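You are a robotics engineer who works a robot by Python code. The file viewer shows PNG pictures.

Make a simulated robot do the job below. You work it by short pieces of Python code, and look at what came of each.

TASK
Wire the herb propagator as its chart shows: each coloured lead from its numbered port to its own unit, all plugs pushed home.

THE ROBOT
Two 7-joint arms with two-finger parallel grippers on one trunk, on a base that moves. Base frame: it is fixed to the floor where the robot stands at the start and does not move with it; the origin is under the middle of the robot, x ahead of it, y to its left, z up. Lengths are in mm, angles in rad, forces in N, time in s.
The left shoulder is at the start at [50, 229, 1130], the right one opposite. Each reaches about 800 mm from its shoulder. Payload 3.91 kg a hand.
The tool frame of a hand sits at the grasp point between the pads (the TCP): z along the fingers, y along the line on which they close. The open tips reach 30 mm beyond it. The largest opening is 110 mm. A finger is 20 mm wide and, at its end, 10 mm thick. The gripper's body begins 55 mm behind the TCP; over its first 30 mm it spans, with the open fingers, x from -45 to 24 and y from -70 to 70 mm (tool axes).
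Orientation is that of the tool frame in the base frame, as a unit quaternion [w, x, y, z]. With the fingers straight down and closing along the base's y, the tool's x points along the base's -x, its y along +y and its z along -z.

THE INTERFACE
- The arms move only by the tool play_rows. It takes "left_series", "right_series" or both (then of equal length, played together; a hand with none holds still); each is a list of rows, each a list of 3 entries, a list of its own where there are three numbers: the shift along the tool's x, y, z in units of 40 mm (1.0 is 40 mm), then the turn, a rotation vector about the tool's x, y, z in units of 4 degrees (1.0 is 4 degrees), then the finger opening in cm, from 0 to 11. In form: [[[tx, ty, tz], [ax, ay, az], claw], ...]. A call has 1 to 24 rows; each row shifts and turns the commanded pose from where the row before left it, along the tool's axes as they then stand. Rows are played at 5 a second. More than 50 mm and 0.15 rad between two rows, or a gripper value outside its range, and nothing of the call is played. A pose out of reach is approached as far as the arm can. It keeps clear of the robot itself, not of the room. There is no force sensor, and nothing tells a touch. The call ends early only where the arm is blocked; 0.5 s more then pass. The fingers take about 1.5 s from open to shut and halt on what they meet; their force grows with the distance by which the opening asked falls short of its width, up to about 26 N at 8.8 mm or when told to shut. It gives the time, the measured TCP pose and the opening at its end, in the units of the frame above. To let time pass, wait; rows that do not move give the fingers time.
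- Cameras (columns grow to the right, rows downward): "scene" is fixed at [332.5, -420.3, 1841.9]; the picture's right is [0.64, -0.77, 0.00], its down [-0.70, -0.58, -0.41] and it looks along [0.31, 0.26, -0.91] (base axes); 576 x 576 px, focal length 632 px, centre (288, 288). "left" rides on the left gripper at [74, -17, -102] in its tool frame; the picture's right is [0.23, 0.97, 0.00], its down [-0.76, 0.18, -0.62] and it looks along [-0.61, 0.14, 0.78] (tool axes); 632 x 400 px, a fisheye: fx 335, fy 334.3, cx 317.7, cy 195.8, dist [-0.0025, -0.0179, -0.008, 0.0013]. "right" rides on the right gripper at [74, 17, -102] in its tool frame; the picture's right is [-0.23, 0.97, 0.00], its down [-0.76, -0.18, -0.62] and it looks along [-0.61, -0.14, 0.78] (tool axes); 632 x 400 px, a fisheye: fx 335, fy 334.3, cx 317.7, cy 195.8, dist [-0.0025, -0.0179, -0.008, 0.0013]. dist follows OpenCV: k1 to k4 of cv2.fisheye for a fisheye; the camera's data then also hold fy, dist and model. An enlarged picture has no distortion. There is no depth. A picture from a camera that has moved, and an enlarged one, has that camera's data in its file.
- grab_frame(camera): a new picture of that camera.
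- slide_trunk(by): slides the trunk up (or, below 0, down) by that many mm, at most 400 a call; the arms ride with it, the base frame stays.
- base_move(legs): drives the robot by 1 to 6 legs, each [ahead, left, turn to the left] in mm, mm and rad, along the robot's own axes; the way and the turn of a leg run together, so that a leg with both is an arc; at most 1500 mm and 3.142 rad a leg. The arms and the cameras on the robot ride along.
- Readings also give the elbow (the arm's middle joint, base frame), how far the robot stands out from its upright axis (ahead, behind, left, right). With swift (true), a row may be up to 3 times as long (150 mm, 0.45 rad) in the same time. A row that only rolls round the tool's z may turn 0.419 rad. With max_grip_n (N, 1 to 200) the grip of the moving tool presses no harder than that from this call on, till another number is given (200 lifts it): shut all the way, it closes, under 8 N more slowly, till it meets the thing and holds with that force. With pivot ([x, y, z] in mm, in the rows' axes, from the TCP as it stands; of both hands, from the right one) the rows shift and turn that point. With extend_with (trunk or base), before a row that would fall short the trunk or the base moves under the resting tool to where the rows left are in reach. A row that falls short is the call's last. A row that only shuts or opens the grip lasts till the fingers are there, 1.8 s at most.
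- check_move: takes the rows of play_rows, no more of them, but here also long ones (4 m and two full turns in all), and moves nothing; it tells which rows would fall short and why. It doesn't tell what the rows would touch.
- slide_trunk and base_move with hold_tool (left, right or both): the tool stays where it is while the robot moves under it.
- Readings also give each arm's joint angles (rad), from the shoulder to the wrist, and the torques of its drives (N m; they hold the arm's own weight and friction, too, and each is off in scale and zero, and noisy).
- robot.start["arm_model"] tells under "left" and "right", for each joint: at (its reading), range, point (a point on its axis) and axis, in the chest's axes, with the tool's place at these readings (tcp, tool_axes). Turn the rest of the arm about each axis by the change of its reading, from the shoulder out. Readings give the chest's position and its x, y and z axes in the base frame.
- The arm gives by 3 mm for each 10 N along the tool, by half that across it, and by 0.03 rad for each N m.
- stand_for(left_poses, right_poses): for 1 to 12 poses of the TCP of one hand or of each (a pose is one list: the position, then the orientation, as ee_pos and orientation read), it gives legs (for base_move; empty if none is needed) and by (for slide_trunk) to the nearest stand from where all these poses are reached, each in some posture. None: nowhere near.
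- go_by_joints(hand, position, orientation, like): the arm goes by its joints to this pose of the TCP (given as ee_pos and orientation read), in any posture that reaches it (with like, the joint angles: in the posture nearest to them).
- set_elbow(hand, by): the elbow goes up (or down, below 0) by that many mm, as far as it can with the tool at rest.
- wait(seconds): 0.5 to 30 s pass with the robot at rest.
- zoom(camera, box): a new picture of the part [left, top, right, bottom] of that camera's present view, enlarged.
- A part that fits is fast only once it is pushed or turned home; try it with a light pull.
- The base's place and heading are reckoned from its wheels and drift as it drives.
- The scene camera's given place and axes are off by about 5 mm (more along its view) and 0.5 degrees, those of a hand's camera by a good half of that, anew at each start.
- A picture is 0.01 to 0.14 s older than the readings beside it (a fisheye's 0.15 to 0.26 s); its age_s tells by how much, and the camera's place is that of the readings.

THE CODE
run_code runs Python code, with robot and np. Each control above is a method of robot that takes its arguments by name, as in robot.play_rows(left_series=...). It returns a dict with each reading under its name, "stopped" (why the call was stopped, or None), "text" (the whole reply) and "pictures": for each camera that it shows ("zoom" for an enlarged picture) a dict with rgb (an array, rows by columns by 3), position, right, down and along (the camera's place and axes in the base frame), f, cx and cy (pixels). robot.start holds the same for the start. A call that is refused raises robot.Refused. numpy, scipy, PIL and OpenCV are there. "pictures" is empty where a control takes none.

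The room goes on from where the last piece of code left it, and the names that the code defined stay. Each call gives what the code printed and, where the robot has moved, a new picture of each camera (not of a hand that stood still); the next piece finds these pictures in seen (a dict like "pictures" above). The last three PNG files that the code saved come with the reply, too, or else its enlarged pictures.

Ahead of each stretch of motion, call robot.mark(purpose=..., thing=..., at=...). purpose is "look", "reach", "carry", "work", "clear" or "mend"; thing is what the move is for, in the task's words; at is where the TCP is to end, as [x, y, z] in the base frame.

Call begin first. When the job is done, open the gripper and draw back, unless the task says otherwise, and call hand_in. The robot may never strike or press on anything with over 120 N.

Request:
begin()

```text
The code runs in /workdir/runs/start0.
time_s: 0.0
left_ee_pos: [331.7, 120.4, 1083.0]
left_orientation: [0.0, 0.0, 1.0, 0.0]
left_opening: 110.0
left_joint angles: [1.63, 0.623, -1.114, 2.117, 1.885, -1.958, 1.567]
left_joint torques: [11.02, -0.86, 4.68, -1.75, 0.02, 0.1, 0.0]
left_elbow: [310.4, 394.4, 1154.3]
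right_ee_pos: [407.2, -290.6, 1107.6]
right_orientation: [-0.001, 0.0, 1.0, 0.0]
right_opening: 110.1
right_joint angles: [-0.375, 2.358, 0.531, 1.85, -0.867, 1.403, -2.564]
right_joint torques: [8.07, 4.77, 4.9, -3.43, 0.03, 0.05, 0.03]
right_elbow: [151.5, -438.8, 1333.2]
trunk travel left (down, up): [-350.0, 153.0]
robot x, y, heading: [1.8, 0.3, 0.001]
stands out: [454.0, 295.0, 464.0, 515.0]
chest position: [-0.0, -0.6, 1130.2]
chest axes: [[1.0, 0.0, 0.0], [0.0, 1.0, 0.0], [0.0, 0.0, 1.0]]
at 0 s; pictures: scene, right, left
```

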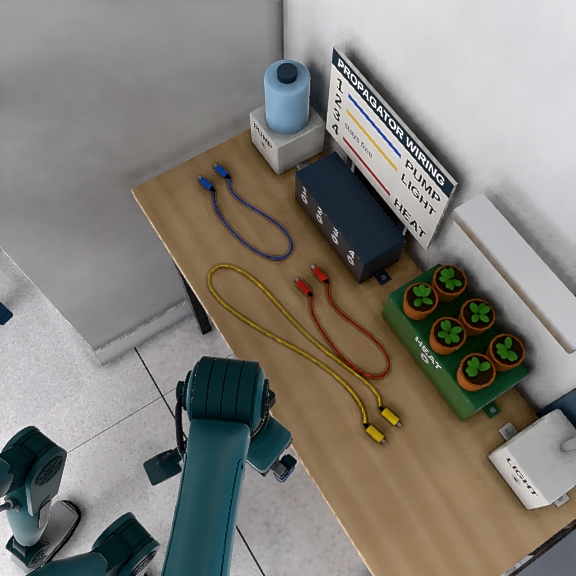

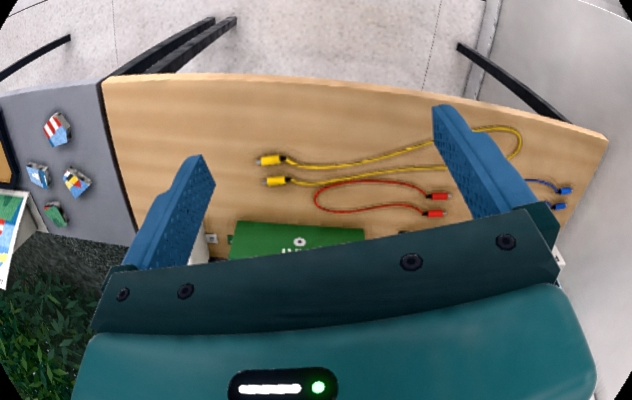

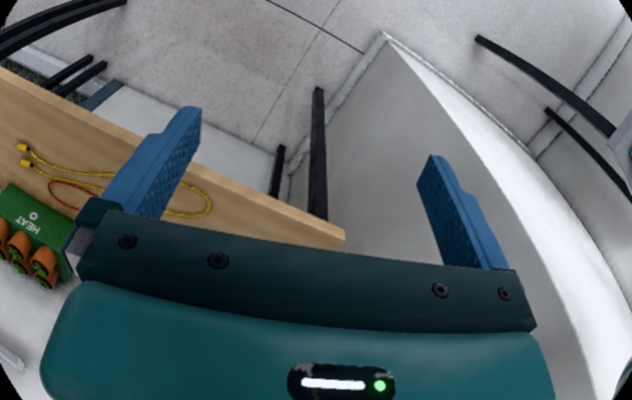

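```python
import json
print({k:v for k,v in robot.start.items() if k not in ('pictures','text')})
for k,p in robot.start['pictures'].items():
    print(k,{a:b for a,b in p.items() if a!='rgb'})
z1=robot.zoom(camera='scene',box=[310,40,470,260])
z2=robot.zoom(camera='scene',box=[280,140,420,300])
z3=robot.zoom(camera='scene',box=[180,50,340,210])
print(z1['text'])
```

```text
{'stopped': None, 'time_s': 0.0, 'left_ee_pos': [331.7, 120.4, 1083.0], 'left_orientation': [0.0, 0.0, 1.0, 0.0], 'left_opening': 110.0, 'left_joint angles': [1.63, 0.623, -1.114, 2.117, 1.885, -1.958, 1.567], 'left_joint torques': [11.02, -0.86, 4.68, -1.75, 0.02, 0.1, 0.0], 'left_elbow': [310.4, 394.4, 1154.3], 'right_ee_pos': [407.2, -290.6, 1107.6], 'right_orientation': [-0.001, 0.0, 1.0, 0.0], 'right_opening': 110.1, 'right_joint angles': [-0.375, 2.358, 0.531, 1.85, -0.867, 1.403, -2.564], 'right_joint torques': [8.07, 4.77, 4.9, -3.43, 0.03, 0.05, 0.03], 'right_elbow': [151.5, -438.8, 1333.2], 'trunk travel left (down, up)': [-350.0, 153.0], 'robot x, y, heading': [1.8, 0.3, 0.001], 'stands out': [454.0, 295.0, 464.0, 515.0], 'chest position': [-0.0, -0.6, 1130.2], 'chest axes': [[1.0, 0.0, 0.0], [0.0, 1.0, 0.0], [0.0, 0.0, 1.0]], 'arm_model': {'left': {'at': [1.63084, 0.62378, -1.11404, 2.11639, 1.88548, -1.95808, 1.56661], 'range': [[-1.15192, 2.96706], [-0.40143, 2.56563], [-2.56563, 2.56563], [0.03491, 2.51327], [-2.86234, 2.86234], [-2.00713, 2.00713], [-3.00197, 3.00197]], 'point': [[50.0, 164.6, 0.0], [50.0, 229.0, 0.0], [125.4, 283.3, 4.5], [311.1, 395.5, 24.5], [330.5, 309.0, 66.5], [331.4, 120.2, 143.6], [331.4, 120.2, 88.6]], 'axis': [[0.0, -1.0, 0.0], [-0.06, 0.0, 0.9982], [-0.8103, -0.5841, -0.0487], [0.3109, -0.358, -0.8804], [-0.0043, 0.9258, -0.3779], [-1.0, -0.0046, 0.0002],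 [0.0002, 0.0002, 1.0]], 'slides': [False, False, False, False, False, False, False], 'tcp': [331.4, 120.1, -46.4], 'tool_axes': [[-1.0, -0.0004, 0.0002], [-0.0004, 1.0, -0.0002], [-0.0002, -0.0002, -1.0]]}, 'right': {'at': [-0.37577, 2.35794, 0.53075, 1.84953, -0.8676, 1.40394, -2.56337], 'range': [[-1.15192, 2.96706], [-0.40143, 2.56563], [-2.56563, 2.56563], [0.03491, 2.51327], [-2.86234, 2.86234], [-2.00713, 2.00713], [-3.00197, 3.00197]], 'point': [[50.0, -164.6, 0.0], [50.0, -229.0, 0.0], [74.2, -294.7, 61.3], [149.3, -440.7, 204.6], [238.7, -400.5, 201.4], [407.2, -290.6, 167.5], [407.2, -290.6, 112.5]], 'axis': [[0.0, -1.0, 0.0], [-0.9302, 0.0, 0.367], [0.26, -0.7059, 0.6589], [-0.2474, 0.6109, 0.7521], [0.8259, 0.5389, -0.166], [-0.5465, 0.8375, -0.0001], [0.0001, 0.0, -1.0]], 'slides': [False, False, False, False, False, False, False], 'tcp': [407.2, -290.6, -22.5], 'tool_axes': [[-1.0, 0.0, -0.0001], [0.0, 1.0, 0.0], [0.0001, 0.0, -1.0]]}}}
scene {'position': array([ 332.5, -420.3, 1841.9]), 'right': array([ 0.6359, -0.7718,  0.    ]), 'down': array([-0.705 , -0.5808, -0.4069]), 'along': array([ 0.314 ,  0.2587, -0.9135]), 'f': 632.0, 'cx': 288.0, 'cy': 288.0, 'age_s': 0.037}
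right {'position': array([ 335.5, -274.1, 1209.5]), 'right': array([2.267e-01, 9.739e-01, 5.000e-04]), 'down': array([ 0.7621, -0.1777,  0.6225]), 'along': array([ 0.6064, -0.1407, -0.7826]), 'f': 335.0, 'cx': 317.7, 'cy': 195.8, 'fy': 334.3, 'dist': array([-0.0025, -0.0179, -0.008 ,  0.0013]), 'model': 'fisheye', 'age_s': 0.195}
left {'position': array([ 258.1,  101.5, 1186.6]), 'right': array([-2.270e-01,  9.739e-01, -2.000e-04]), 'down': array([0.7617, 0.1776, 0.6231]), 'along': array([ 0.6069,  0.1414, -0.7821]), 'f': 335.0, 'cx': 317.7, 'cy': 195.8, 'fy': 334.3, 'dist': array([-0.0025, -0.0179, -0.008 ,  0.0013]), 'model': 'fisheye', 'age_s': 0.176}
2.62 times; it has an f, cx and cy of its own
at 0 s; pictures: 002_zoom.png, 003_zoom.png, 004_zoom.png
```

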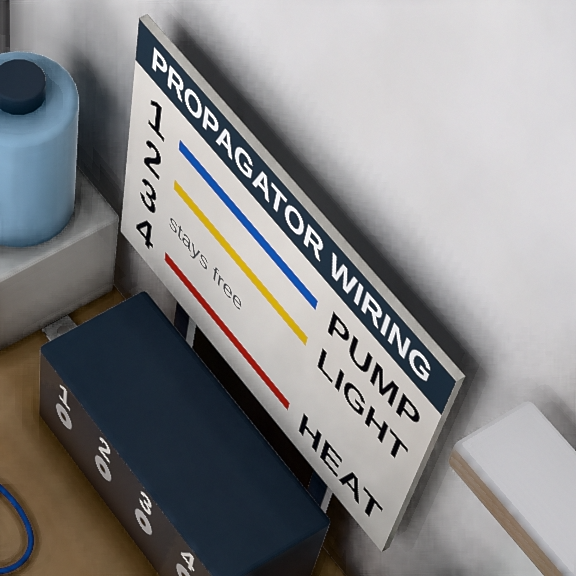

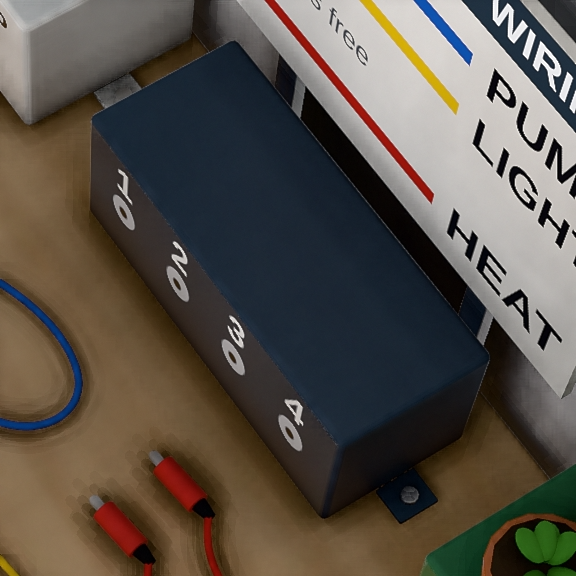

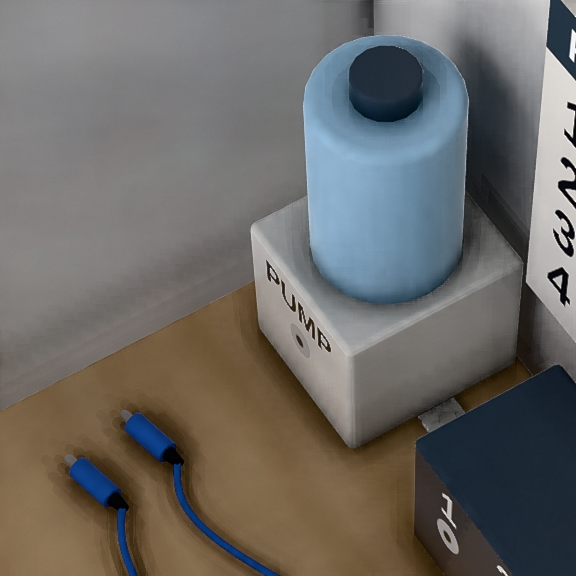

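```python
z4=robot.zoom(camera='scene',box=[350,260,540,450])
z5=robot.zoom(camera='scene',box=[456,400,576,520])
z6=robot.zoom(camera='right',box=[200,120,480,280])
```

```text
at 0 s; pictures: 005_zoom.png, 006_zoom.png, 007_zoom.png
```

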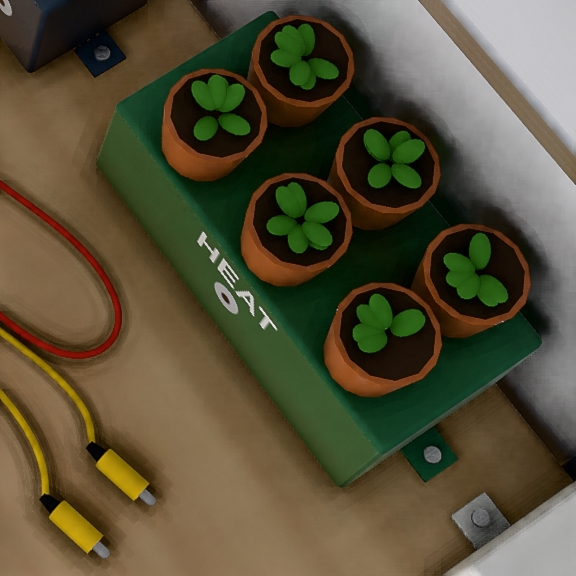

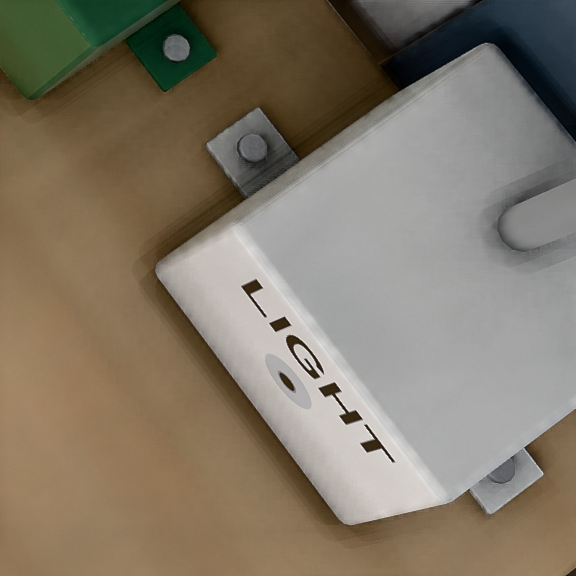

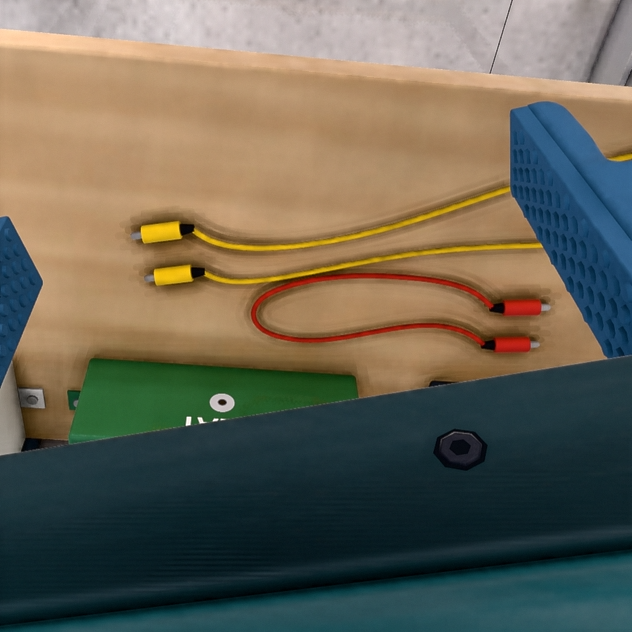

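```python
import cv2
from PIL import Image
from scipy.spatial.transform import Rotation as Rot
np.set_printoptions(precision=3,suppress=True,linewidth=150)
def ray(p,u,v):
    if p.get('model')=='fisheye':
        K=np.array([[p['f'],0,p['cx']],[0,p.get('fy',p['f']),p['cy']],[0,0,1.]])
        xy=cv2.fisheye.undistortPoints(np.array([[[u,v]]],float),K,np.array(p['dist'],float).reshape(4,1))[0,0]
    else:
        xy=np.array([(u-p['cx'])/p['f'],(v-p['cy'])/p.get('fy',p['f'])])
    d=xy[0]*np.array(p['right'])+xy[1]*np.array(p['down'])+np.array(p['along'])
    return np.array(p['position'],float),d/np.linalg.norm(d)
def proj(p,X):
    d=np.array(X,float)-p['position']
    c=np.array([d@p['right'],d@p['down'],d@p['along']])
    if p.get('model')=='fisheye':
        r=np.hypot(c[0],c[1]); th=np.arctan2(r,c[2]); k=p['dist']
        td=th*(1+k[0]*th**2+k[1]*th**4+k[2]*th**6+k[3]*th**8)
        return np.array([p['cx']+p['f']*td*c[0]/r,p['cy']+p.get('fy',p['f'])*td*c[1]/r])
    return np.array([p['cx']+p['f']*c[0]/c[2],p['cy']+p.get('fy',p['f'])*c[1]/c[2]])
def tri(*rays):
    A=np.zeros((3,3));b=np.zeros(3)
    for o,d in rays:
        M=np.eye(3)-np.outer(d,d);A+=M;b+=M@o
    X=np.linalg.solve(A,b)
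    return X,[round(float(np.linalg.norm(np.cross(X-o,d))),1) for o,d in rays]
def onplane(r,val,ax=2):
    o,d=r;return o+d*(val-o[ax])/d[ax]
def Z(cam,box):
    return robot.zoom(camera=cam,box=box)['pictures']['zoom']
def info(p): return {a:b for a,b in p.items() if a!='rgb'}
S0=robot.start['pictures']
P={n:z['pictures']['zoom'] for n,z in dict(z1=z1,z2=z2,z3=z3,z4=z4,z5=z5,z6=z6).items()}
print(info(P['z6']),info(P['z4']))
for n,a,b in [('y1 body',('z4',76,527),('z6',161,233)),('y2 body',('z4',123,475),('z6',172,275)),('heat',('z4',226,298),('z6',222,402)),('r1',('z2',119,526),('z6',523,308)),('r2',('z2',181,483),('z6',513,344)),('screw',('z4',481,518),('z6',32,399))]:
    print(n,tri(ray(P[a[0]],*a[1:]),ray(P[b[0]],*b[1:])))
P['rb']=Z('right',[510,150,620,260])
P['lft']=Z('left',[0,110,160,270])
P['rl']=Z('right',[160,190,270,300])
```

```text
{'position': array([ 335.5, -274.1, 1209.5]), 'right': array([0.227, 0.974, 0.001]), 'down': array([ 0.762, -0.178,  0.623]), 'along': array([ 0.606, -0.141, -0.783]), 'f': 690.1, 'cx': 258.8, 'cy': 305.8, 'age_s': 0.195} {'position': array([ 332.5, -420.3, 1841.9]), 'right': array([ 0.636, -0.772,  0.   ]), 'down': array([-0.705, -0.581, -0.407]), 'along': array([ 0.314,  0.259, -0.913]), 'f': 1916.0, 'cx': -188.0, 'cy': 84.9, 'age_s': 0.037}
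y1 body (array([ 581.29 , -402.076,  789.051]), [1.3, 1.3])
y2 body (array([ 620.947, -405.841,  786.529]), [2.1, 2.1])
heat (array([ 728.182, -393.401,  821.183]), [2.6, 2.6])
r1 (array([ 717.312, -143.097,  781.816]), [3.9, 3.9])
r2 (array([ 757.62 , -150.939,  778.855]), [3.2, 3.2])
screw (array([ 729.258, -572.063,  778.23 ]), [2.2, 2.2])
at 0 s; pictures: 008_zoom.png, 009_zoom.png, 010_zoom.png
```

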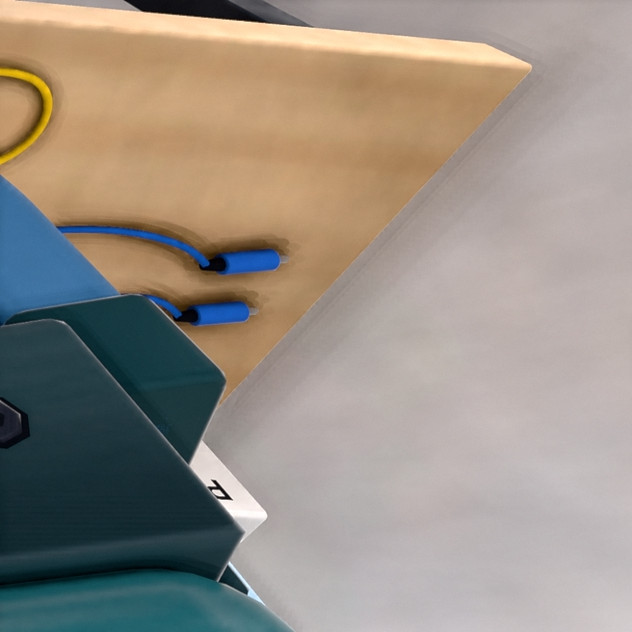

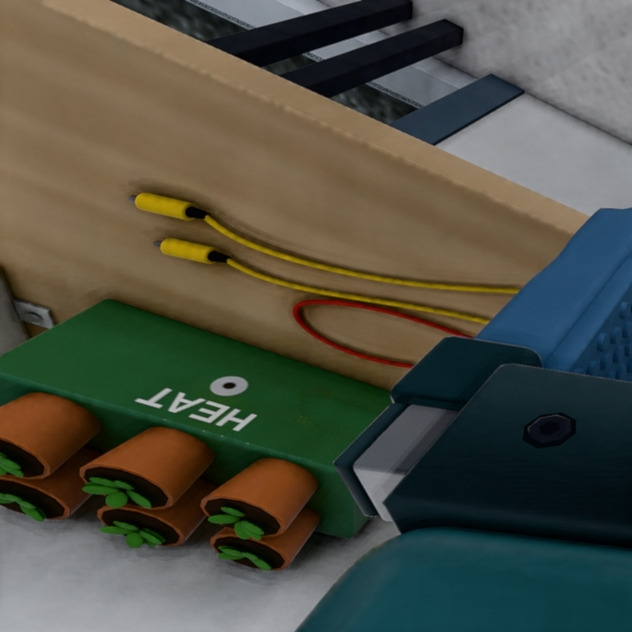

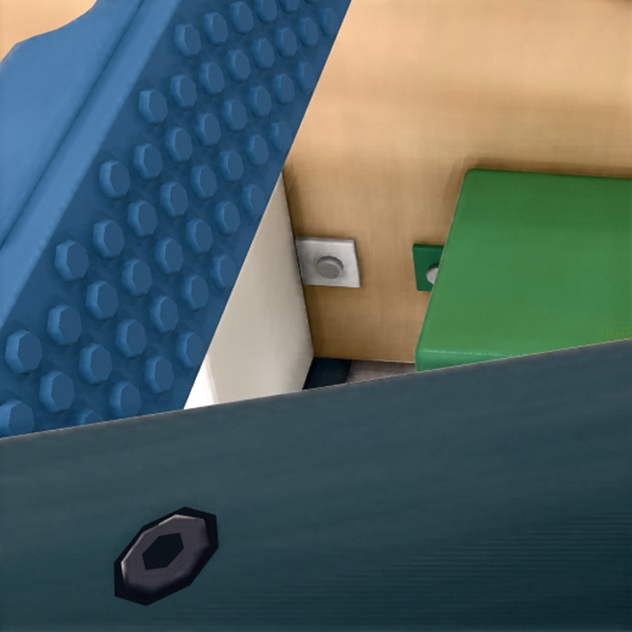

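```python
def R_(n,u,v): return ray(P[n],u,v)
P['s0']=S0['scene'];P['r0']=S0['right'];P['l0']=S0['left']
print('y1',tri(R_('z4',76,527),R_('z6',161,233),R_('lft',161,205)),tri(R_('z6',161,233),R_('lft',161,205)))
print('y2',tri(R_('z4',123,475),R_('z6',172,275),R_('lft',185,250)),tri(R_('z6',172,275),R_('lft',185,250)))
print('heat',tri(R_('z4',226,298),R_('z6',222,402),R_('lft',229,385)),tri(R_('z6',222,402),R_('lft',229,385)))
print('b1',tri(R_('z3',94,482),R_('rb',250,261)))
print('b2',tri(R_('z3',150,437),R_('rb',221,313)))
print('corner',tri(R_('s0',132,190),R_('rb',531,67),R_('l0',345,240)))
zt=775
for n,r in dict(tabcorner=R_('s0',132,190),tabedge=R_('s0',374,575),tabedge2=R_('s0',265,400),hubFL=R_('z2',91,207),hubFR=R_('z2',326,518),hubBR=R_('z2',463,437),
   pumpFL=R_('z3',259,328),pumpFR=R_('z3',354,448),pumpBR=R_('z3',518,360),heatFL=R_('z4',97,166),heatFR=R_('z4',342,487),lightFL=R_('z5',155,267),lightFR=R_('z5',346,524),
   ).items():
    print(n,onplane(r,zt))
for n,r in dict(b1=R_('z3',94,482),b1t=R_('z3',69,458),b1b=R_('z3',123,508),b2=R_('z3',150,437),b2t=R_('z3',124,413),b2b=R_('z3',179,463),r1=R_('z2',119,526),r1t=R_('z2',94,499),r1b=R_('z2',149,562),r2=R_('z2',181,483),r2t=R_('z2',153,454),r2b=R_('z2',209,516),
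    y1=R_('z4',76,527),y1t=R_('z4',107,555),y1b=R_('z4',45,496),y2=R_('z4',123,475),y2t=R_('z4',153,502),y2b=R_('z4',91,444)).items():
    print(n,onplane(r,zt+8))
```

```text
y1 (array([ 583.165, -402.518,  783.88 ]), [1.5, 1.9, 0.7]) (array([ 585.234, -405.543,  780.574]), [0.0, 0.0])
y2 (array([ 622.516, -406.096,  783.019]), [2.1, 2.5, 0.5]) (array([ 624.801, -409.531,  779.425]), [0.6, 0.6])
heat (array([ 729.695, -393.523,  818.532]), [2.5, 2.8, 0.6]) (array([ 733.364, -397.444,  814.729]), [0.3, 0.3])
b1 (array([772.871, 148.177, 775.283]), [4.5, 4.5])
b2 (array([814.293, 143.842, 775.687]), [4.4, 4.4])
corner (array([668.175, 249.867, 773.212]), [6.6, 4.0, 3.3])
tabcorner [666.666 256.255 775.   ]
tabedge [ 410.584 -527.228  775.   ]
tabedge2 [ 512.106 -221.274  775.   ]
hubFL [859.287  -4.908 775.   ]
hubFR [ 791.176 -216.639  775.   ]
hubBR [ 874.038 -244.052  775.   ]
pumpFL [907.787 149.962 775.   ]
pumpFR [879.598  55.597 775.   ]
pumpBR [984.619  21.768 775.   ]
heatFL [ 766.663 -283.53   775.   ]
heatFR [ 697.727 -502.204  775.   ]
lightFL [ 675.669 -566.473  775.   ]
lightFR [ 644.571 -660.518  775.   ]
b1 [767.512 148.111 783.   ]
b1t [770.294 169.374 783.   ]
b1b [765.196 124.509 783.   ]
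b2 [809.065 144.083 783.   ]
b2t [811.733 165.961 783.   ]
b2b [806.498 120.278 783.   ]
r1 [ 716.993 -139.349  783.   ]
r1t [ 720.648 -119.916  783.   ]
r1b [ 711.105 -163.64   783.   ]
r2 [ 756.143 -148.731  783.   ]
r2t [ 759.952 -127.267  783.   ]
r2b [ 750.606 -171.335  783.   ]
y1 [ 583.664 -401.021  783.   ]
y1t [ 582.176 -423.052  783.   ]
y1b [ 586.5   -377.739  783.   ]
y2 [ 623.361 -404.176  783.   ]
y2t [ 621.72  -425.686  783.   ]
y2b [ 626.137 -380.224  783.   ]
at 0 s; pictures: none, as the robot has not moved
```

```python
th=np.radians(-18.0)
EX=np.array([np.cos(th),np.sin(th),0]);EY=np.array([-np.sin(th),np.cos(th),0]);EZ=np.array([0,0,1.])
TT=np.array([EX,EY,EZ])
def T(X): return TT@np.array(X,float)
def B(X): return TT.T@np.array(X,float)
def onface(r,xp):
    o,d=r;return o+d*(xp-o@EX)/(d@EX)
for n,uv in dict(wallc=(97,362),wall2=(190,320),leg=(207,330)).items():
    print(n,T(onplane(R_('s0',*uv),0)))
for n,uv in dict(wallc=(383,32),leg=(318,90)).items():
    print('l',n,T(onplane(R_('l0',*uv),0)))
for n,r in dict(tabcorner=R_('s0',132,190),tabedge=R_('s0',374,575),hubFL=R_('z2',91,207),hubFR=R_('z2',326,518),hubBR=R_('z2',463,437),
   pumpFL=R_('z3',259,328),pumpFR=R_('z3',354,448),pumpBR=R_('z3',518,360),heatFL=R_('z4',97,166),heatFR=R_('z4',342,487),lightFL=R_('z5',155,267),lightFR=R_('z5',346,524)).items():
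    print(n,T(onplane(r,773)))
for n,r in dict(p1=R_('z2',124,212),p2=R_('z2',178,283),p3=R_('z2',233,357),p4=R_('z2',290,432),pump=R_('z3',300,341),heat=R_('z4',226,298),light=R_('z5',287,381),hubtop=R_('z2',92,118),hubtop2=R_('z2',343,447),pumptop=R_('z3',352,352),heattop=R_('z4',118,107),lighttop=R_('z5',236,224)).items():
    print(n,T(onface(r,819)))
img=Image.fromarray(S0['scene']['rgb']).resize((1152,1152),Image.LANCZOS);img.save('s.png')
P['wall']=Z('scene',[60,150,300,390])
```

```text
wallc [266.63  498.945   0.   ]
wall2 [570.463 466.95    0.   ]
leg [598.818 409.539   0.   ]
l wallc [276.243 480.774   0.   ]
l leg [591.469 405.311   0.   ]
tabcorner [555.054 451.124 773.   ]
tabedge [ 553.612 -374.692  773.   ]
hubFL [819.446 261.912 773.   ]
hubFR [820.098  39.08  773.   ]
hubBR [907.539  38.613 773.   ]
pumpFL [817.711 424.494 773.   ]
pumpFR [820.067 325.853 773.   ]
pumpBR [930.609 326.132 773.   ]
heatFL [817.45  -32.246 773.   ]
heatFR [ 819.466 -261.949  773.   ]
lightFL [ 818.346 -330.016  773.   ]
lightFR [ 817.831 -429.254  773.   ]
p1 [819.    229.735 811.625]
p2 [819.    178.261 811.939]
p3 [819.    127.206 810.724]
p4 [819.     76.004 811.01 ]
pump [819.    379.12  811.109]
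heat [ 819.    -144.869  809.483]
light [ 819.    -380.646  808.106]
hubtop [819.    261.93  858.594]
hubtop2 [819.     38.738 857.77 ]
pumptop [819.    323.72  864.251]
heattop [819.    -30.65  857.185]
lighttop [ 819.    -330.867  858.646]
at 0 s; pictures: s.png
```

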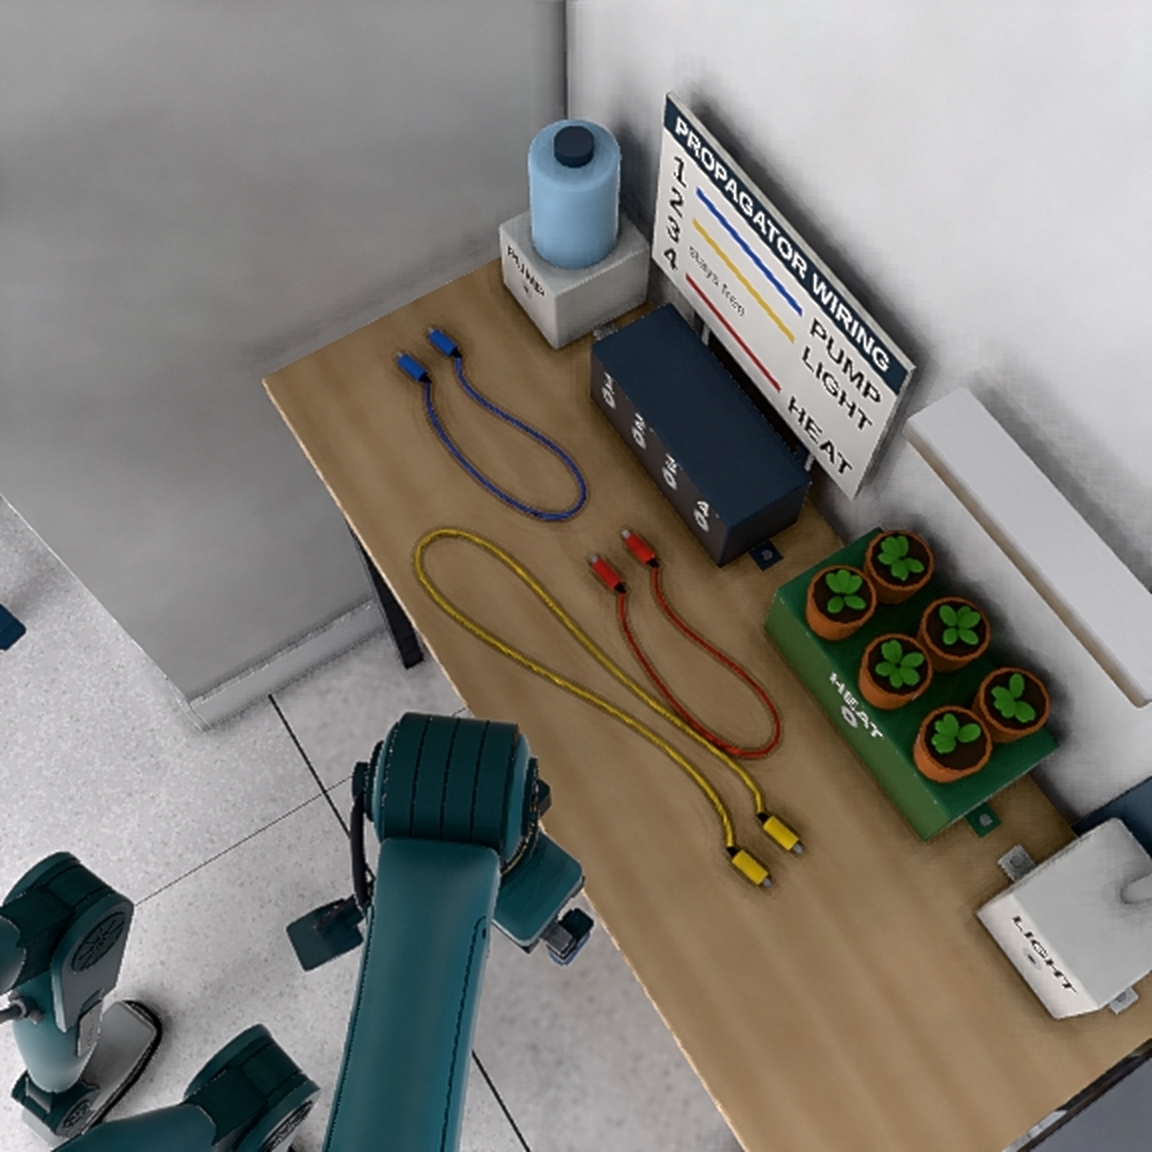

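```python
AM=robot.start['arm_model']
def fk(side,q):
    m=AM[side];R=np.eye(3);t=np.zeros(3);pts=[];axs=[]
    for i in range(7):
        p=np.array(m['point'][i]);a=np.array(m['axis'][i]);a=a/np.linalg.norm(a)
        pts.append(R@p+t);axs.append(R@a)
        Ri=Rot.from_rotvec(a*(q[i]-m['at'][i])).as_matrix()
        t=R@(p-Ri@p)+t;R=R@Ri
    return R@np.array(m['tcp'])+t,R@np.array(m['tool_axes']).T,np.array(pts),np.array(axs)
def ik(side,p,Rm,q0,it=200,center=0.0):
    q=np.array(q0,float);rg=np.array(AM[side]['range'])
    for k in range(it):
        x,R,pts,axs=fk(side,q)
        e=np.r_[(p-x)/300,Rot.from_matrix(Rm@R.T).as_rotvec()]
        if np.linalg.norm(e)<1e-4 and (center==0 or k>30):break
        J=np.r_[np.cross(axs,x-pts).T/300,axs.T]
        n=np.linalg.norm(e)
        if n>0.3:e=e*0.3/n
        Jp=J.T@np.linalg.inv(J@J.T+1e-3*np.eye(6))
        dq=Jp@e
        if center and k<30:
            g=-((q-rg.mean(1))/(rg[:,1]-rg[:,0])*2)**3
            dq+=(np.eye(7)-np.linalg.pinv(J)@J)@g*center
        q=np.clip(q+dq,rg[:,0]+.02,rg[:,1]-.02)
    return q,n if k>0 else 0
def Rtool(head,tilt,roll=0):
    # heading of the plug axis, forward tilt of the fingers, roll about the plug axis (deg)
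    R0=np.array([[-1,0,0],[0,1,0],[0,0,-1.]])
    return Rot.from_euler('z',head,degrees=True).as_matrix()@Rot.from_euler('x',roll,degrees=True).as_matrix()@Rot.from_euler('y',-tilt,degrees=True).as_matrix()@R0
print(Rtool(0,30))
tg=dict(left=[('b2',(725,387,781),101),('p1',(800,230,811),0),('b1',(684,378,781),101),('pump',(800,379,811),0),('y2',(717,-192,781),-76),('p2',(800,178,811),0)],
        right=[('r2',(765,92,781),98),('heat',(800,-145,811),0),('r1',(725,89,781),98),('p4',(800,76,811),0),('y1',(679,-201,781),-76),('light',(800,-381,811),0)])
def study(xb,yb,zc,q0s):
    for side in tg:
        q=np.array(q0s[side])
        for n,c,h in tg[side]:
            Rm=Rtool(h,30);p=np.array(c)-20*Rm[:,2]-np.array([xb,yb,zc])
            q,e=ik(side,p,Rm,q,center=0.2)
            pts=fk(side,q)[2]
            print(side,n,q.round(2),round(e,3),'elbow',(pts[3]+[xb,yb,zc]).round(),'wd',np.linalg.norm(pts[5]-pts[1]).round())
study(200,-40,1130,dict(left=AM['left']['at'],right=[1.0,0.6,0.8,1.5,-1.0,-1.0,0]))
print(fk('right',[1.63,.623,1.114,2.117,-1.885,-1.958,-1.567])[:2])
print(fk('right',[1.63,.623,1.114,2.117,-1.885,1.958,-1.567])[:2])
print(fk('right',[1.63,.623,-1.114,2.117,1.885,-1.958,1.567])[:2])
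```

```text
[[-0.866  0.     0.5  ]
 [ 0.     1.     0.   ]
 [-0.5    0.    -0.866]]
left b2 [ 1.11  0.74 -1.32  1.17  0.86 -1.68  2.19] 0.0 elbow [ 469.  384. 1026.] wd 531.0
left p1 [ 1.02  0.81 -1.2   1.53  0.85 -1.11  0.76] 0.0 elbow [ 448.  400. 1016.] wd 467.0
left b1 [ 0.86  0.79 -1.    1.41  0.68 -1.84  2.2 ] 0.0 elbow [431. 398. 989.] wd 491.0
left pump [ 0.9   0.99 -0.99  1.34  1.07 -0.99  0.31] 0.0 elbow [ 402.  438. 1024.] wd 503.0
left y2 [ 1.03 -0.05 -1.26  1.05  1.12 -1.07 -0.36] 0.0 elbow [518. 155. 977.] wd 549.0
left p2 [ 0.94  0.67 -1.07  1.54  0.72 -1.24  0.79] 0.0 elbow [461. 367. 987.] wd 466.0
right r2 [ 1.48 -0.38  2.25  0.63 -1.68 -1.19  2.98] 1.45 elbow [ 541. -168. 1092.] wd 592.0
right heat [ 2.51 -0.38  2.55  2.16  0.69 -0.15  2.98] 1.714 elbow [ 436. -164. 1356.] wd 322.0
right r1 [ 2.95 -0.29  2.55  2.49 -0.66 -0.19  2.98] 2.641 elbow [ 324. -192. 1422.] wd 232.0
right p4 [ 2.84 -0.38  2.55  2.49  1.41 -0.25  2.98] 2.845 elbow [ 354. -164. 1403.] wd 232.0
right y1 [ 2.21 -0.38  2.55  2.05  2.84 -0.41  2.26] 1.416 elbow [ 495. -164. 1290.] wd 352.0
right light [ 1.7  -0.35  2.23  1.47  1.99  0.79  1.71] 0.0 elbow [ 546. -178. 1157.] wd 479.0
(array([  39.076, -527.274,  -63.919]), array([[-0.321,  0.946,  0.04 ],
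       [ 0.946,  0.319,  0.056],
       [ 0.041,  0.056, -0.998]]))
(array([ 151.613, -502.746,  268.564]), array([[-0.328, -0.702,  0.632],
       [ 0.944, -0.273,  0.185],
       [ 0.043,  0.657,  0.752]]))
(array([ 331.146, -119.884,  -46.544]), array([[-1., -0., -0.],
       [-0.,  1.,  0.],
       [ 0.,  0., -1.]]))
at 0 s; pictures: none, as the robot has not moved
```

```python
study(220,-60,1130,dict(left=AM['left']['at'],right=[1.1,0.3,-1.2,1.2,1.0,-1.2,0]))
P['zr']=Z('right',[408,184,458,224])
P['zs']=Z('scene',[285,255,335,305])
P['zh']=Z('right',[280,225,320,255])
print(info(P['zr']),info(P['zs']),info(P['zh']))
```

```text
left b2 [ 1.08  0.83 -1.31  1.26  0.86 -1.68  2.2 ] 0.0 elbow [ 469.  385. 1029.] wd 516.0
left p1 [ 0.98  0.89 -1.18  1.61  0.86 -1.1   0.76] 0.0 elbow [ 448.  399. 1021.] wd 451.0
left b1 [ 0.82  0.88 -1.    1.48  0.72 -1.82  2.21] 0.0 elbow [431. 398. 995.] wd 477.0
left pump [ 0.85  1.07 -0.97  1.39  1.11 -0.96  0.3 ] 0.0 elbow [ 401.  432. 1030.] wd 494.0
left y2 [ 1.    0.05 -1.28  1.22  1.09 -1.09 -0.28] 0.0 elbow [535. 166. 968.] wd 522.0
left p2 [ 0.89  0.75 -1.05  1.63  0.73 -1.24  0.8 ] 0.0 elbow [462. 368. 988.] wd 447.0
right r2 [ 1.13 -0.29 -1.05  0.45  1.3  -1.2  -1.16] 0.0 elbow [ 539. -185. 1014.] wd 604.0
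right heat [ 0.96  0.37 -1.14  1.52  0.56 -1.4   1.  ] 0.0 elbow [ 516. -386.  967.] wd 469.0
right r1 [ 1.06 -0.1  -1.22  0.88  1.33 -1.18 -0.9 ] 0.0 elbow [ 541. -240.  987.] wd 569.0
right p4 [ 1.12 -0.31 -1.3   0.81  0.51 -1.31  1.13] 0.0 elbow [ 534. -177. 1009.] wd 577.0
right y1 [ 1.01  0.33 -1.37  1.57  0.71 -1.99  2.44] 0.0 elbow [ 525. -371.  973.] wd 459.0
right light [ 0.98  0.95 -1.18  1.59  0.91 -1.05  0.69] 0.0 elbow [ 437. -531. 1028.] wd 456.0
{'position': array([ 335.5, -274.1, 1209.5]), 'right': array([0.227, 0.974, 0.001]), 'down': array([ 0.762, -0.178,  0.623]), 'along': array([ 0.606, -0.141, -0.783]), 'f': 2357.6, 'cx': -536.8, 'cy': 254.2, 'age_s': 0.195} {'position': array([ 332.5, -420.3, 1841.9]), 'right': array([ 0.636, -0.772,  0.   ]), 'down': array([-0.705, -0.581, -0.407]), 'along': array([ 0.314,  0.259, -0.913]), 'f': 7280.7, 'cx': 34.6, 'cy': 380.2, 'age_s': 0.037} {'position': array([ 335.5, -274.1, 1209.5]), 'right': array([0.227, 0.974, 0.001]), 'down': array([ 0.762, -0.178,  0.623]), 'along': array([ 0.606, -0.141, -0.783]), 'f': 2357.6, 'cx': 442.2, 'cy': 0.9, 'age_s': 0.195}
at 0 s; pictures: 012_zoom.png, 013_zoom.png, 014_zoom.png
```

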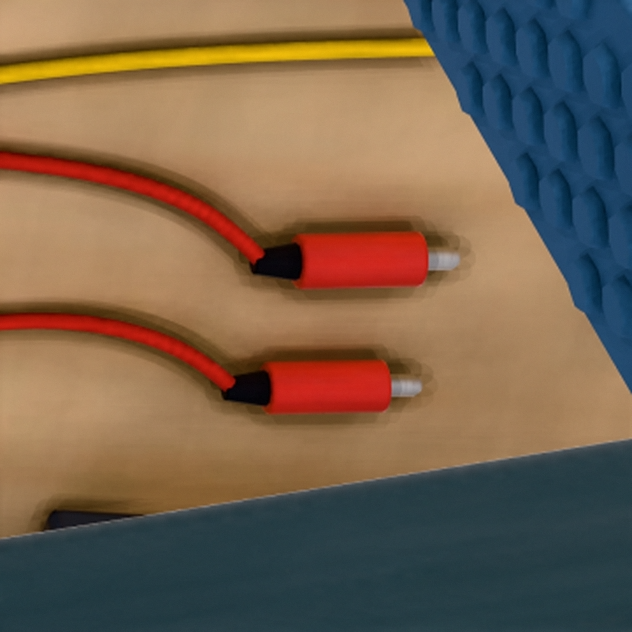

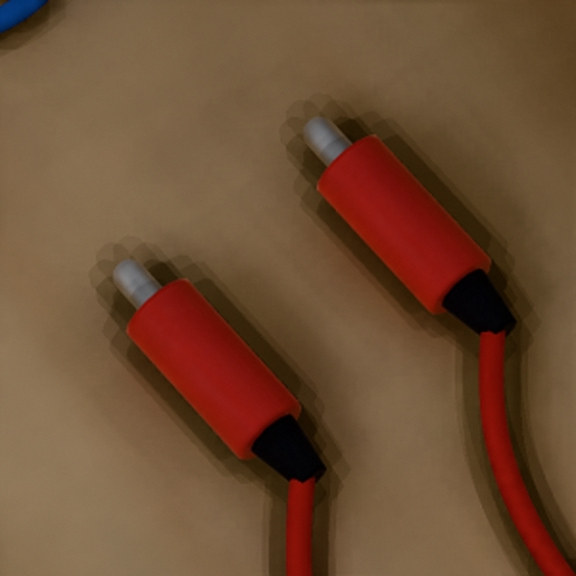

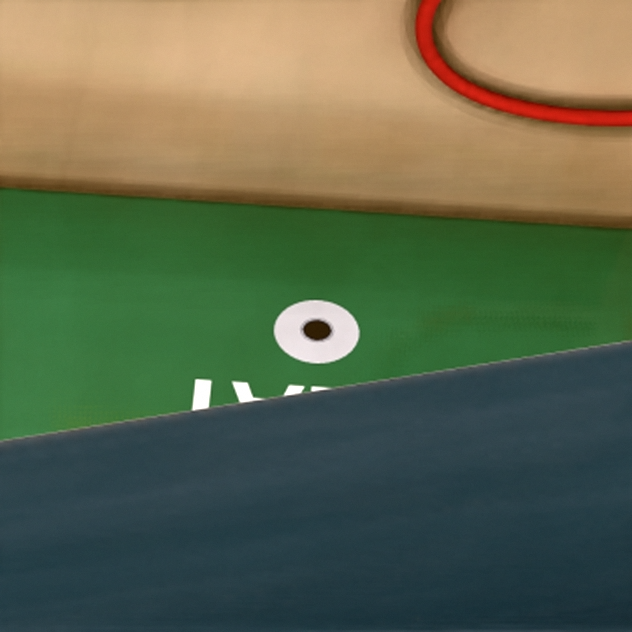

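```python
for n,uv in dict(tip=(119,263),fl=(127,327),fr=(189,279),bl=(243,459),br=(301,412),end=(313,480),pl=(113,274),pr=(134,259)).items():
    print(n,T(onplane(R_('zs',*uv),780)))
for n,uv in dict(tip=(460,260),f=(428,259),fl=(420,232),fr=(420,286),b=(298,261),end=(252,266),p1=(445,252),p2=(445,270)).items():
    print(n,T(onplane(R_('zr',*uv),780)))
for n,uv in dict(l=(274,331),r=(360,331),hl=(303,330),hr=(331,330)).items():
    print(n,T(onface(R_('zh',*uv),821)))
P['f1']=Z('right',[120,140,250,280])
P['f2']=Z('right',[410,90,550,230])
P['f3']=Z('left',[90,90,230,230])
```

```text
tip [722.858 111.923 780.   ]
fl [717.817 101.731 780.   ]
fr [730.806 103.495 780.   ]
bl [720.878  72.464 780.   ]
br [733.138  74.325 780.   ]
end [728.258  63.455 780.   ]
pl [720.989 110.802 780.   ]
pr [725.277 111.222 780.   ]
tip [726.12  104.242 780.   ]
f [726.464  96.701 780.   ]
fl [718.837  92.149 780.   ]
fr [734.551  97.584 780.   ]
b [729.624  66.669 780.   ]
end [732.001  56.409 780.   ]
p1 [724.096  99.935 780.   ]
p2 [729.338 101.785 780.   ]
l [ 821.    -161.658  814.963]
r [ 821.    -140.973  813.297]
hl [ 821.    -154.717  814.075]
hr [ 821.    -147.98   813.532]
at 0 s; pictures: 015_zoom.png, 016_zoom.png, 017_zoom.png
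```

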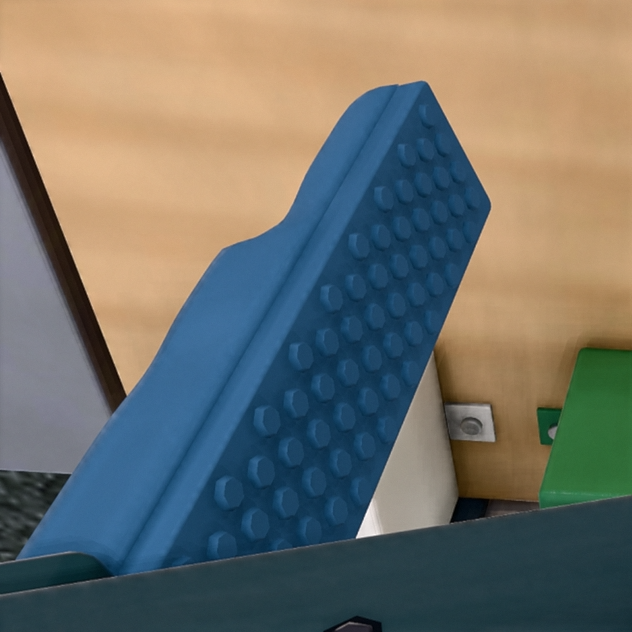

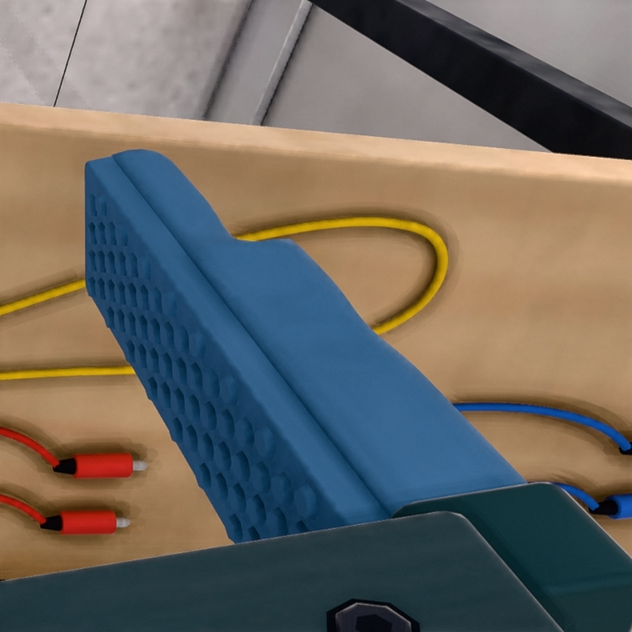

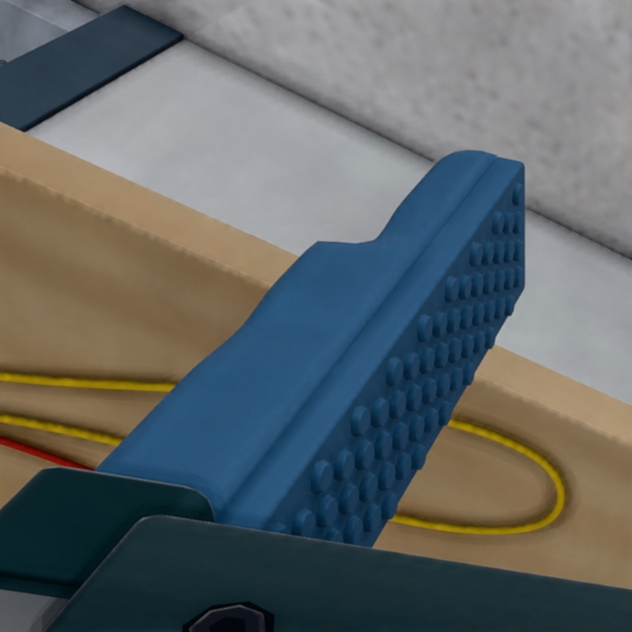

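```python
P['w1']=Z('scene',[60,270,220,430])
P['w2']=Z('left',[270,10,470,210])
P['w3']=Z('right',[430,0,632,180])
```

```text
at 0 s; pictures: 018_zoom.png, 019_zoom.png, 020_zoom.png
```

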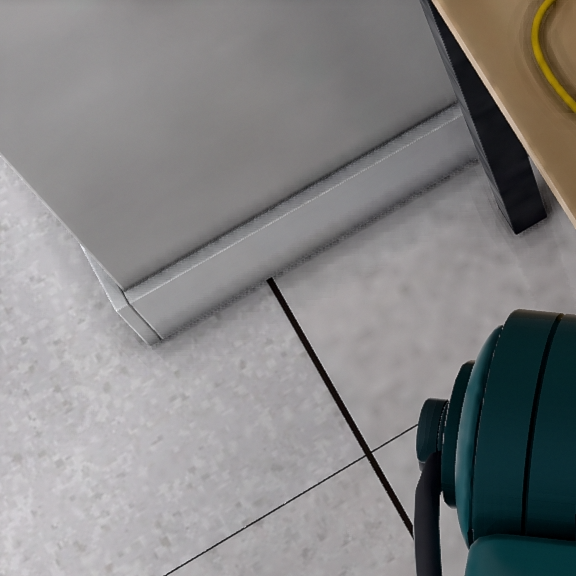

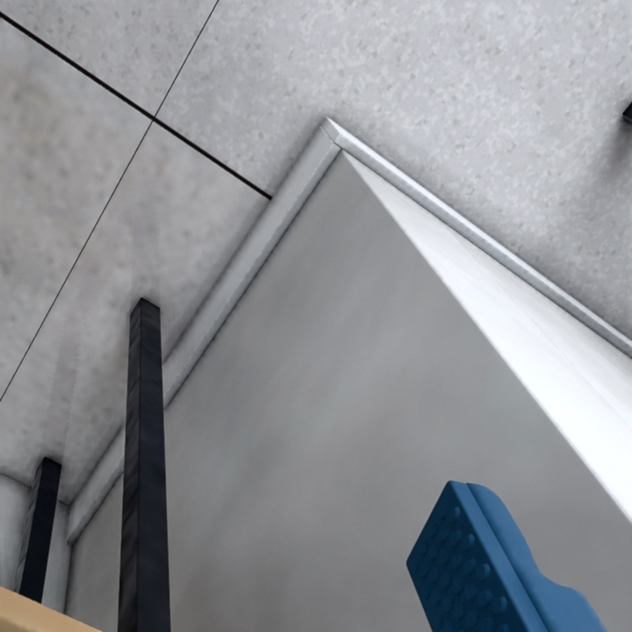

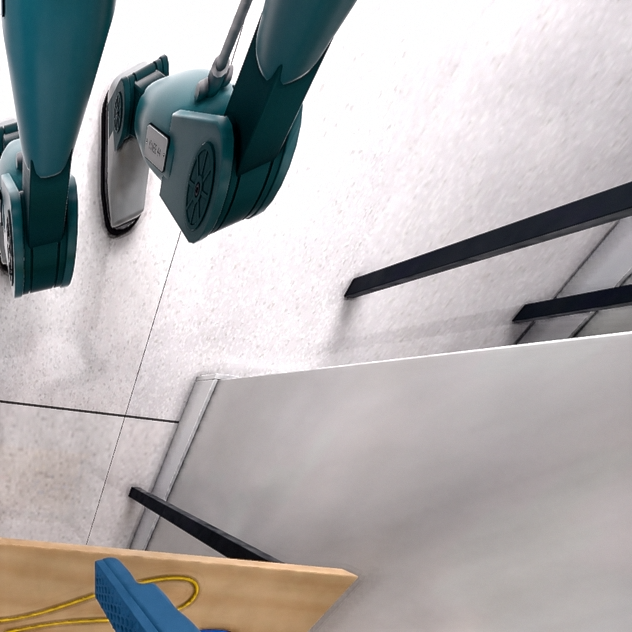

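```python
for n,rs in dict(base=[R_('w1',151,346),R_('w2',328,117),R_('w3',197,376)],wallc=[R_('w1',124,291),R_('w2',342,150),R_('w3',219,379)],line=[R_('w1',269,279),R_('w2',271,198),R_('w3',179,422)],cross=[R_('w1',370,454),R_('w2',154,118),R_('w3',125,416)]).items():
    X,e=tri(*rs);print(n,T(X),e)
print(T(onplane(R_('w2',72,543),80)),T(onplane(R_('w2',165,408),80)),T(onplane(R_('w2',342,150),80)),T(onplane(R_('w1',457,103),80)),T(onplane(R_('w1',124,291),80)))
print('knee',T(tri(R_('w3',195,243),R_('s0',140,570))[0]))
print('foot',T(onplane(R_('s0',80,512),20)),T(onplane(R_('w3',118,236),20)))
print('pot',[ (T(a),b) for a,b in [tri(R_('z4',298,224),R_('lft',128,482))]])
def best(side,c,h,tilt,base,ylim=None):
    Rm=Rtool(h,tilt);p=np.array(c)-26*Rm[:,2]-np.array(base);rg=np.array(AM[side]['range']);out=[]
    for j3 in np.arange(-2.2,0.1,0.2):
        q,e=ik(side,p,Rm,[1.0-(j3+1.2)*0.7,0.6,j3,1.3,1.0,-1.3,0.6+(1 if side=='left' else -1)*np.radians(h)*0.8],it=60)
        if e<1e-3:
            m=np.minimum(q-rg[:,0],rg[:,1]-q).min();el=fk(side,q)[2][3]+base
            out.append((round(m,2),int(el[1]),int(el[2])))
    return out
for base in ([220,-60,1130],[240,-80,1170]):
    print(base)
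    for side in tg:
        for n,c,h in tg[side]:
            print(side,n,best(side,c,h,20,np.array(base))[::2])
```

```text
base [274.415 480.436 -14.955] [5.0, 1.6, 3.6]
wallc [286.68  487.738  94.547] [5.1, 1.6, 3.5]
line [385.923 473.721  -2.085] [5.8, 2.6, 4.3]
cross [386.4   296.272  -7.591] [4.6, 1.7, 3.9]
[942.185 485.949  80.   ] [671.782 488.033  80.   ] [288.136 490.264  80.   ] [590.849 499.582  80.   ] [282.857 499.263  80.   ]
knee [ 397.51  -222.693 1334.794]
foot [ 44.981 128.442  20.   ] [ 54.24 136.66  20.  ]
pot [(array([ 840.528, -148.192,  901.578]), [2.0, 2.0])]
[220, -60, 1130]
left b2 [(np.float64(0.64), 399, 1102), (np.float64(0.51), 403, 1068), (np.float64(0.3), 388, 1000), (np.float64(0.22), 373, 974)]
left p1 [(np.float64(0.63), 385, 1121), (np.float64(0.55), 355, 966)]
left b1 [(np.float64(0.56), 423, 1090), (np.float64(0.44), 423, 1054), (np.float64(0.26), 410, 999), (np.float64(0.18), 394, 969)]
left pump [(np.float64(0.94), 426, 1091), (np.float64(0.91), 423, 1057), (np.float64(0.78), 414, 1022), (np.float64(0.67), 397, 990), (np.float64(0.56), 374, 960)]
left y2 [(np.float64(0.38), 141, 1054), (np.float64(0.38), 141, 1007), (np.float64(0.28), 113, 946), (np.float64(0.21), 94, 930)]
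left p2 [(np.float64(0.88), 368, 1078), (np.float64(0.67), 359, 1014), (np.float64(0.51), 330, 959)]
right r2 []
right heat [(np.float64(0.76), -388, 1064), (np.float64(0.57), -379, 1001), (np.float64(0.43), -353, 953)]
right r1 [(np.float64(0.25), -221, 1028), (np.float64(0.21), -213, 998), (np.float64(0.16), -198, 976), (np.float64(0.11), -185, 966)]
right p4 [(np.float64(0.02), -156, 1076), (np.float64(0.02), -156, 1046)]
right y1 [(np.float64(0.35), -400, 1050)]
right light [(np.float64(0.62), -517, 1122), (np.float64(0.63), -497, 987), (np.float64(0.47), -459, 938)]
[240, -80, 1170]
left b2 [(np.float64(0.36), 369, 1015), (np.float64(0.3), 354, 993)]
left p1 [(np.float64(0.91), 382, 1111)]
left b1 [(np.float64(0.44), 402, 1151), (np.float64(0.29), 381, 1001)]
left pump [(np.float64(0.57), 408, 1149), (np.float64(1.02), 410, 1089), (np.float64(0.89), 401, 1053), (np.float64(0.77), 385, 1020)]
left y2 [(np.float64(0.44), 142, 1074), (np.float64(0.45), 145, 1024), (np.float64(0.4), 131, 979), (np.float64(0.29), 100, 945)]
left p2 [(np.float64(0.91), 362, 1104), (np.float64(0.77), 354, 1042), (np.float64(0.52), 304, 960)]
right r2 []
right heat [(np.float64(0.74), -392, 1103), (np.float64(0.67), -393, 1040), (np.float64(0.48), -363, 972)]
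right r1 [(np.float64(0.18), -221, 1066), (np.float64(0.18), -220, 1039), (np.float64(0.06), -191, 994)]
right p4 []
right y1 [(np.float64(0.31), -398, 1088), (np.float64(0.11), -394, 978)]
right light [(np.float64(0.91), -539, 1110)]
at 0 s; pictures: none, as the robot has not moved
```

```python
tg=dict(left=[('b2',(725,387,781),101),('p1',(800,230,811),0),('b1',(684,378,781),101),('pump',(800,379,811),0),('r2',(765,92,781),98),('heat',(800,-145,811),0),('r1',(725,89,781),98),('p4',(800,76,811),0),('y2',(717,-192,781),-76),('p2',(800,178,811),0)],
        right=[('y1',(679,-201,781),-76),('light',(800,-381,811),0)])
base=np.array([250,-120,1130])
for side in tg:
    q=np.array(AM[side]['at'])
    for n,c,h in tg[side]:
        Rm=Rtool(h,20);p=np.array(c)-26*Rm[:,2]-base
        x0,R0,_,_=fk(side,q);rv=Rot.from_matrix(Rm@R0.T).as_rotvec()
        for s in np.linspace(0.05,1,20):
            q,e=ik(side,x0+(p-x0)*s,Rot.from_rotvec(rv*s).as_matrix()@R0,q,it=30)
        pts=fk(side,q)[2]
        print(side,n,q.round(2),round(e,3),'elbow',(pts[3]+base).round(),'wd',np.linalg.norm(pts[5]-pts[1]).round())
P['t1']=Z('right',[0,0,220,160])
P['t2']=Z('left',[0,0,220,160])
```

```text
left b2 [ 1.14  1.06 -1.41  1.32  1.11 -1.48  2.08] 0.005 elbow [ 454.  370. 1063.] wd 506.0
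left p1 [ 1.23  1.04 -1.47  1.58  1.19 -1.09  0.61] 0.002 elbow [ 465.  366. 1074.] wd 458.0
left b1 [ 1.11  1.18 -1.42  1.53  1.11 -1.48  2.18] 0.001 elbow [ 423.  388. 1072.] wd 467.0
left pump [ 1.19  1.16 -1.4   1.25  1.45 -1.01  0.1 ] 0.003 elbow [ 433.  385. 1080.] wd 518.0
left r2 [ 1.16  0.46 -1.39  1.33  1.02 -1.77  2.55] 0.002 elbow [ 564.  230. 1019.] wd 505.0
left heat [ 1.31  0.12 -1.58  1.3   1.   -1.35  1.25] 0.001 elbow [ 600.  125. 1050.] wd 509.0
left r1 [ 1.12  0.54 -1.38  1.53  1.03 -1.81  2.66] 0.001 elbow [ 550.  251. 1013.] wd 468.0
left p4 [ 1.29  0.73 -1.55  1.65  1.05 -1.22  1.  ] 0.002 elbow [ 534.  302. 1062.] wd 443.0
left y2 [ 1.27  0.22 -1.64  1.45  1.31 -1.06 -0.07] 0.001 elbow [ 593.  156. 1038.] wd 483.0
left p2 [ 1.29  0.96 -1.55  1.63  1.15 -1.11  0.77] 0.001 elbow [ 488.  351. 1076.] wd 447.0
right y1 [-1.13  2.55  0.92  1.83 -1.63  1.22 -0.2 ] 0.804 elbow [ 546. -510. 1232.] wd 403.0
right light [-1.13  2.55  0.53  1.65 -1.6   0.56 -2.08] 0.059 elbow [ 545. -515. 1226.] wd 443.0
at 0 s; pictures: 021_zoom.png, 022_zoom.png
```

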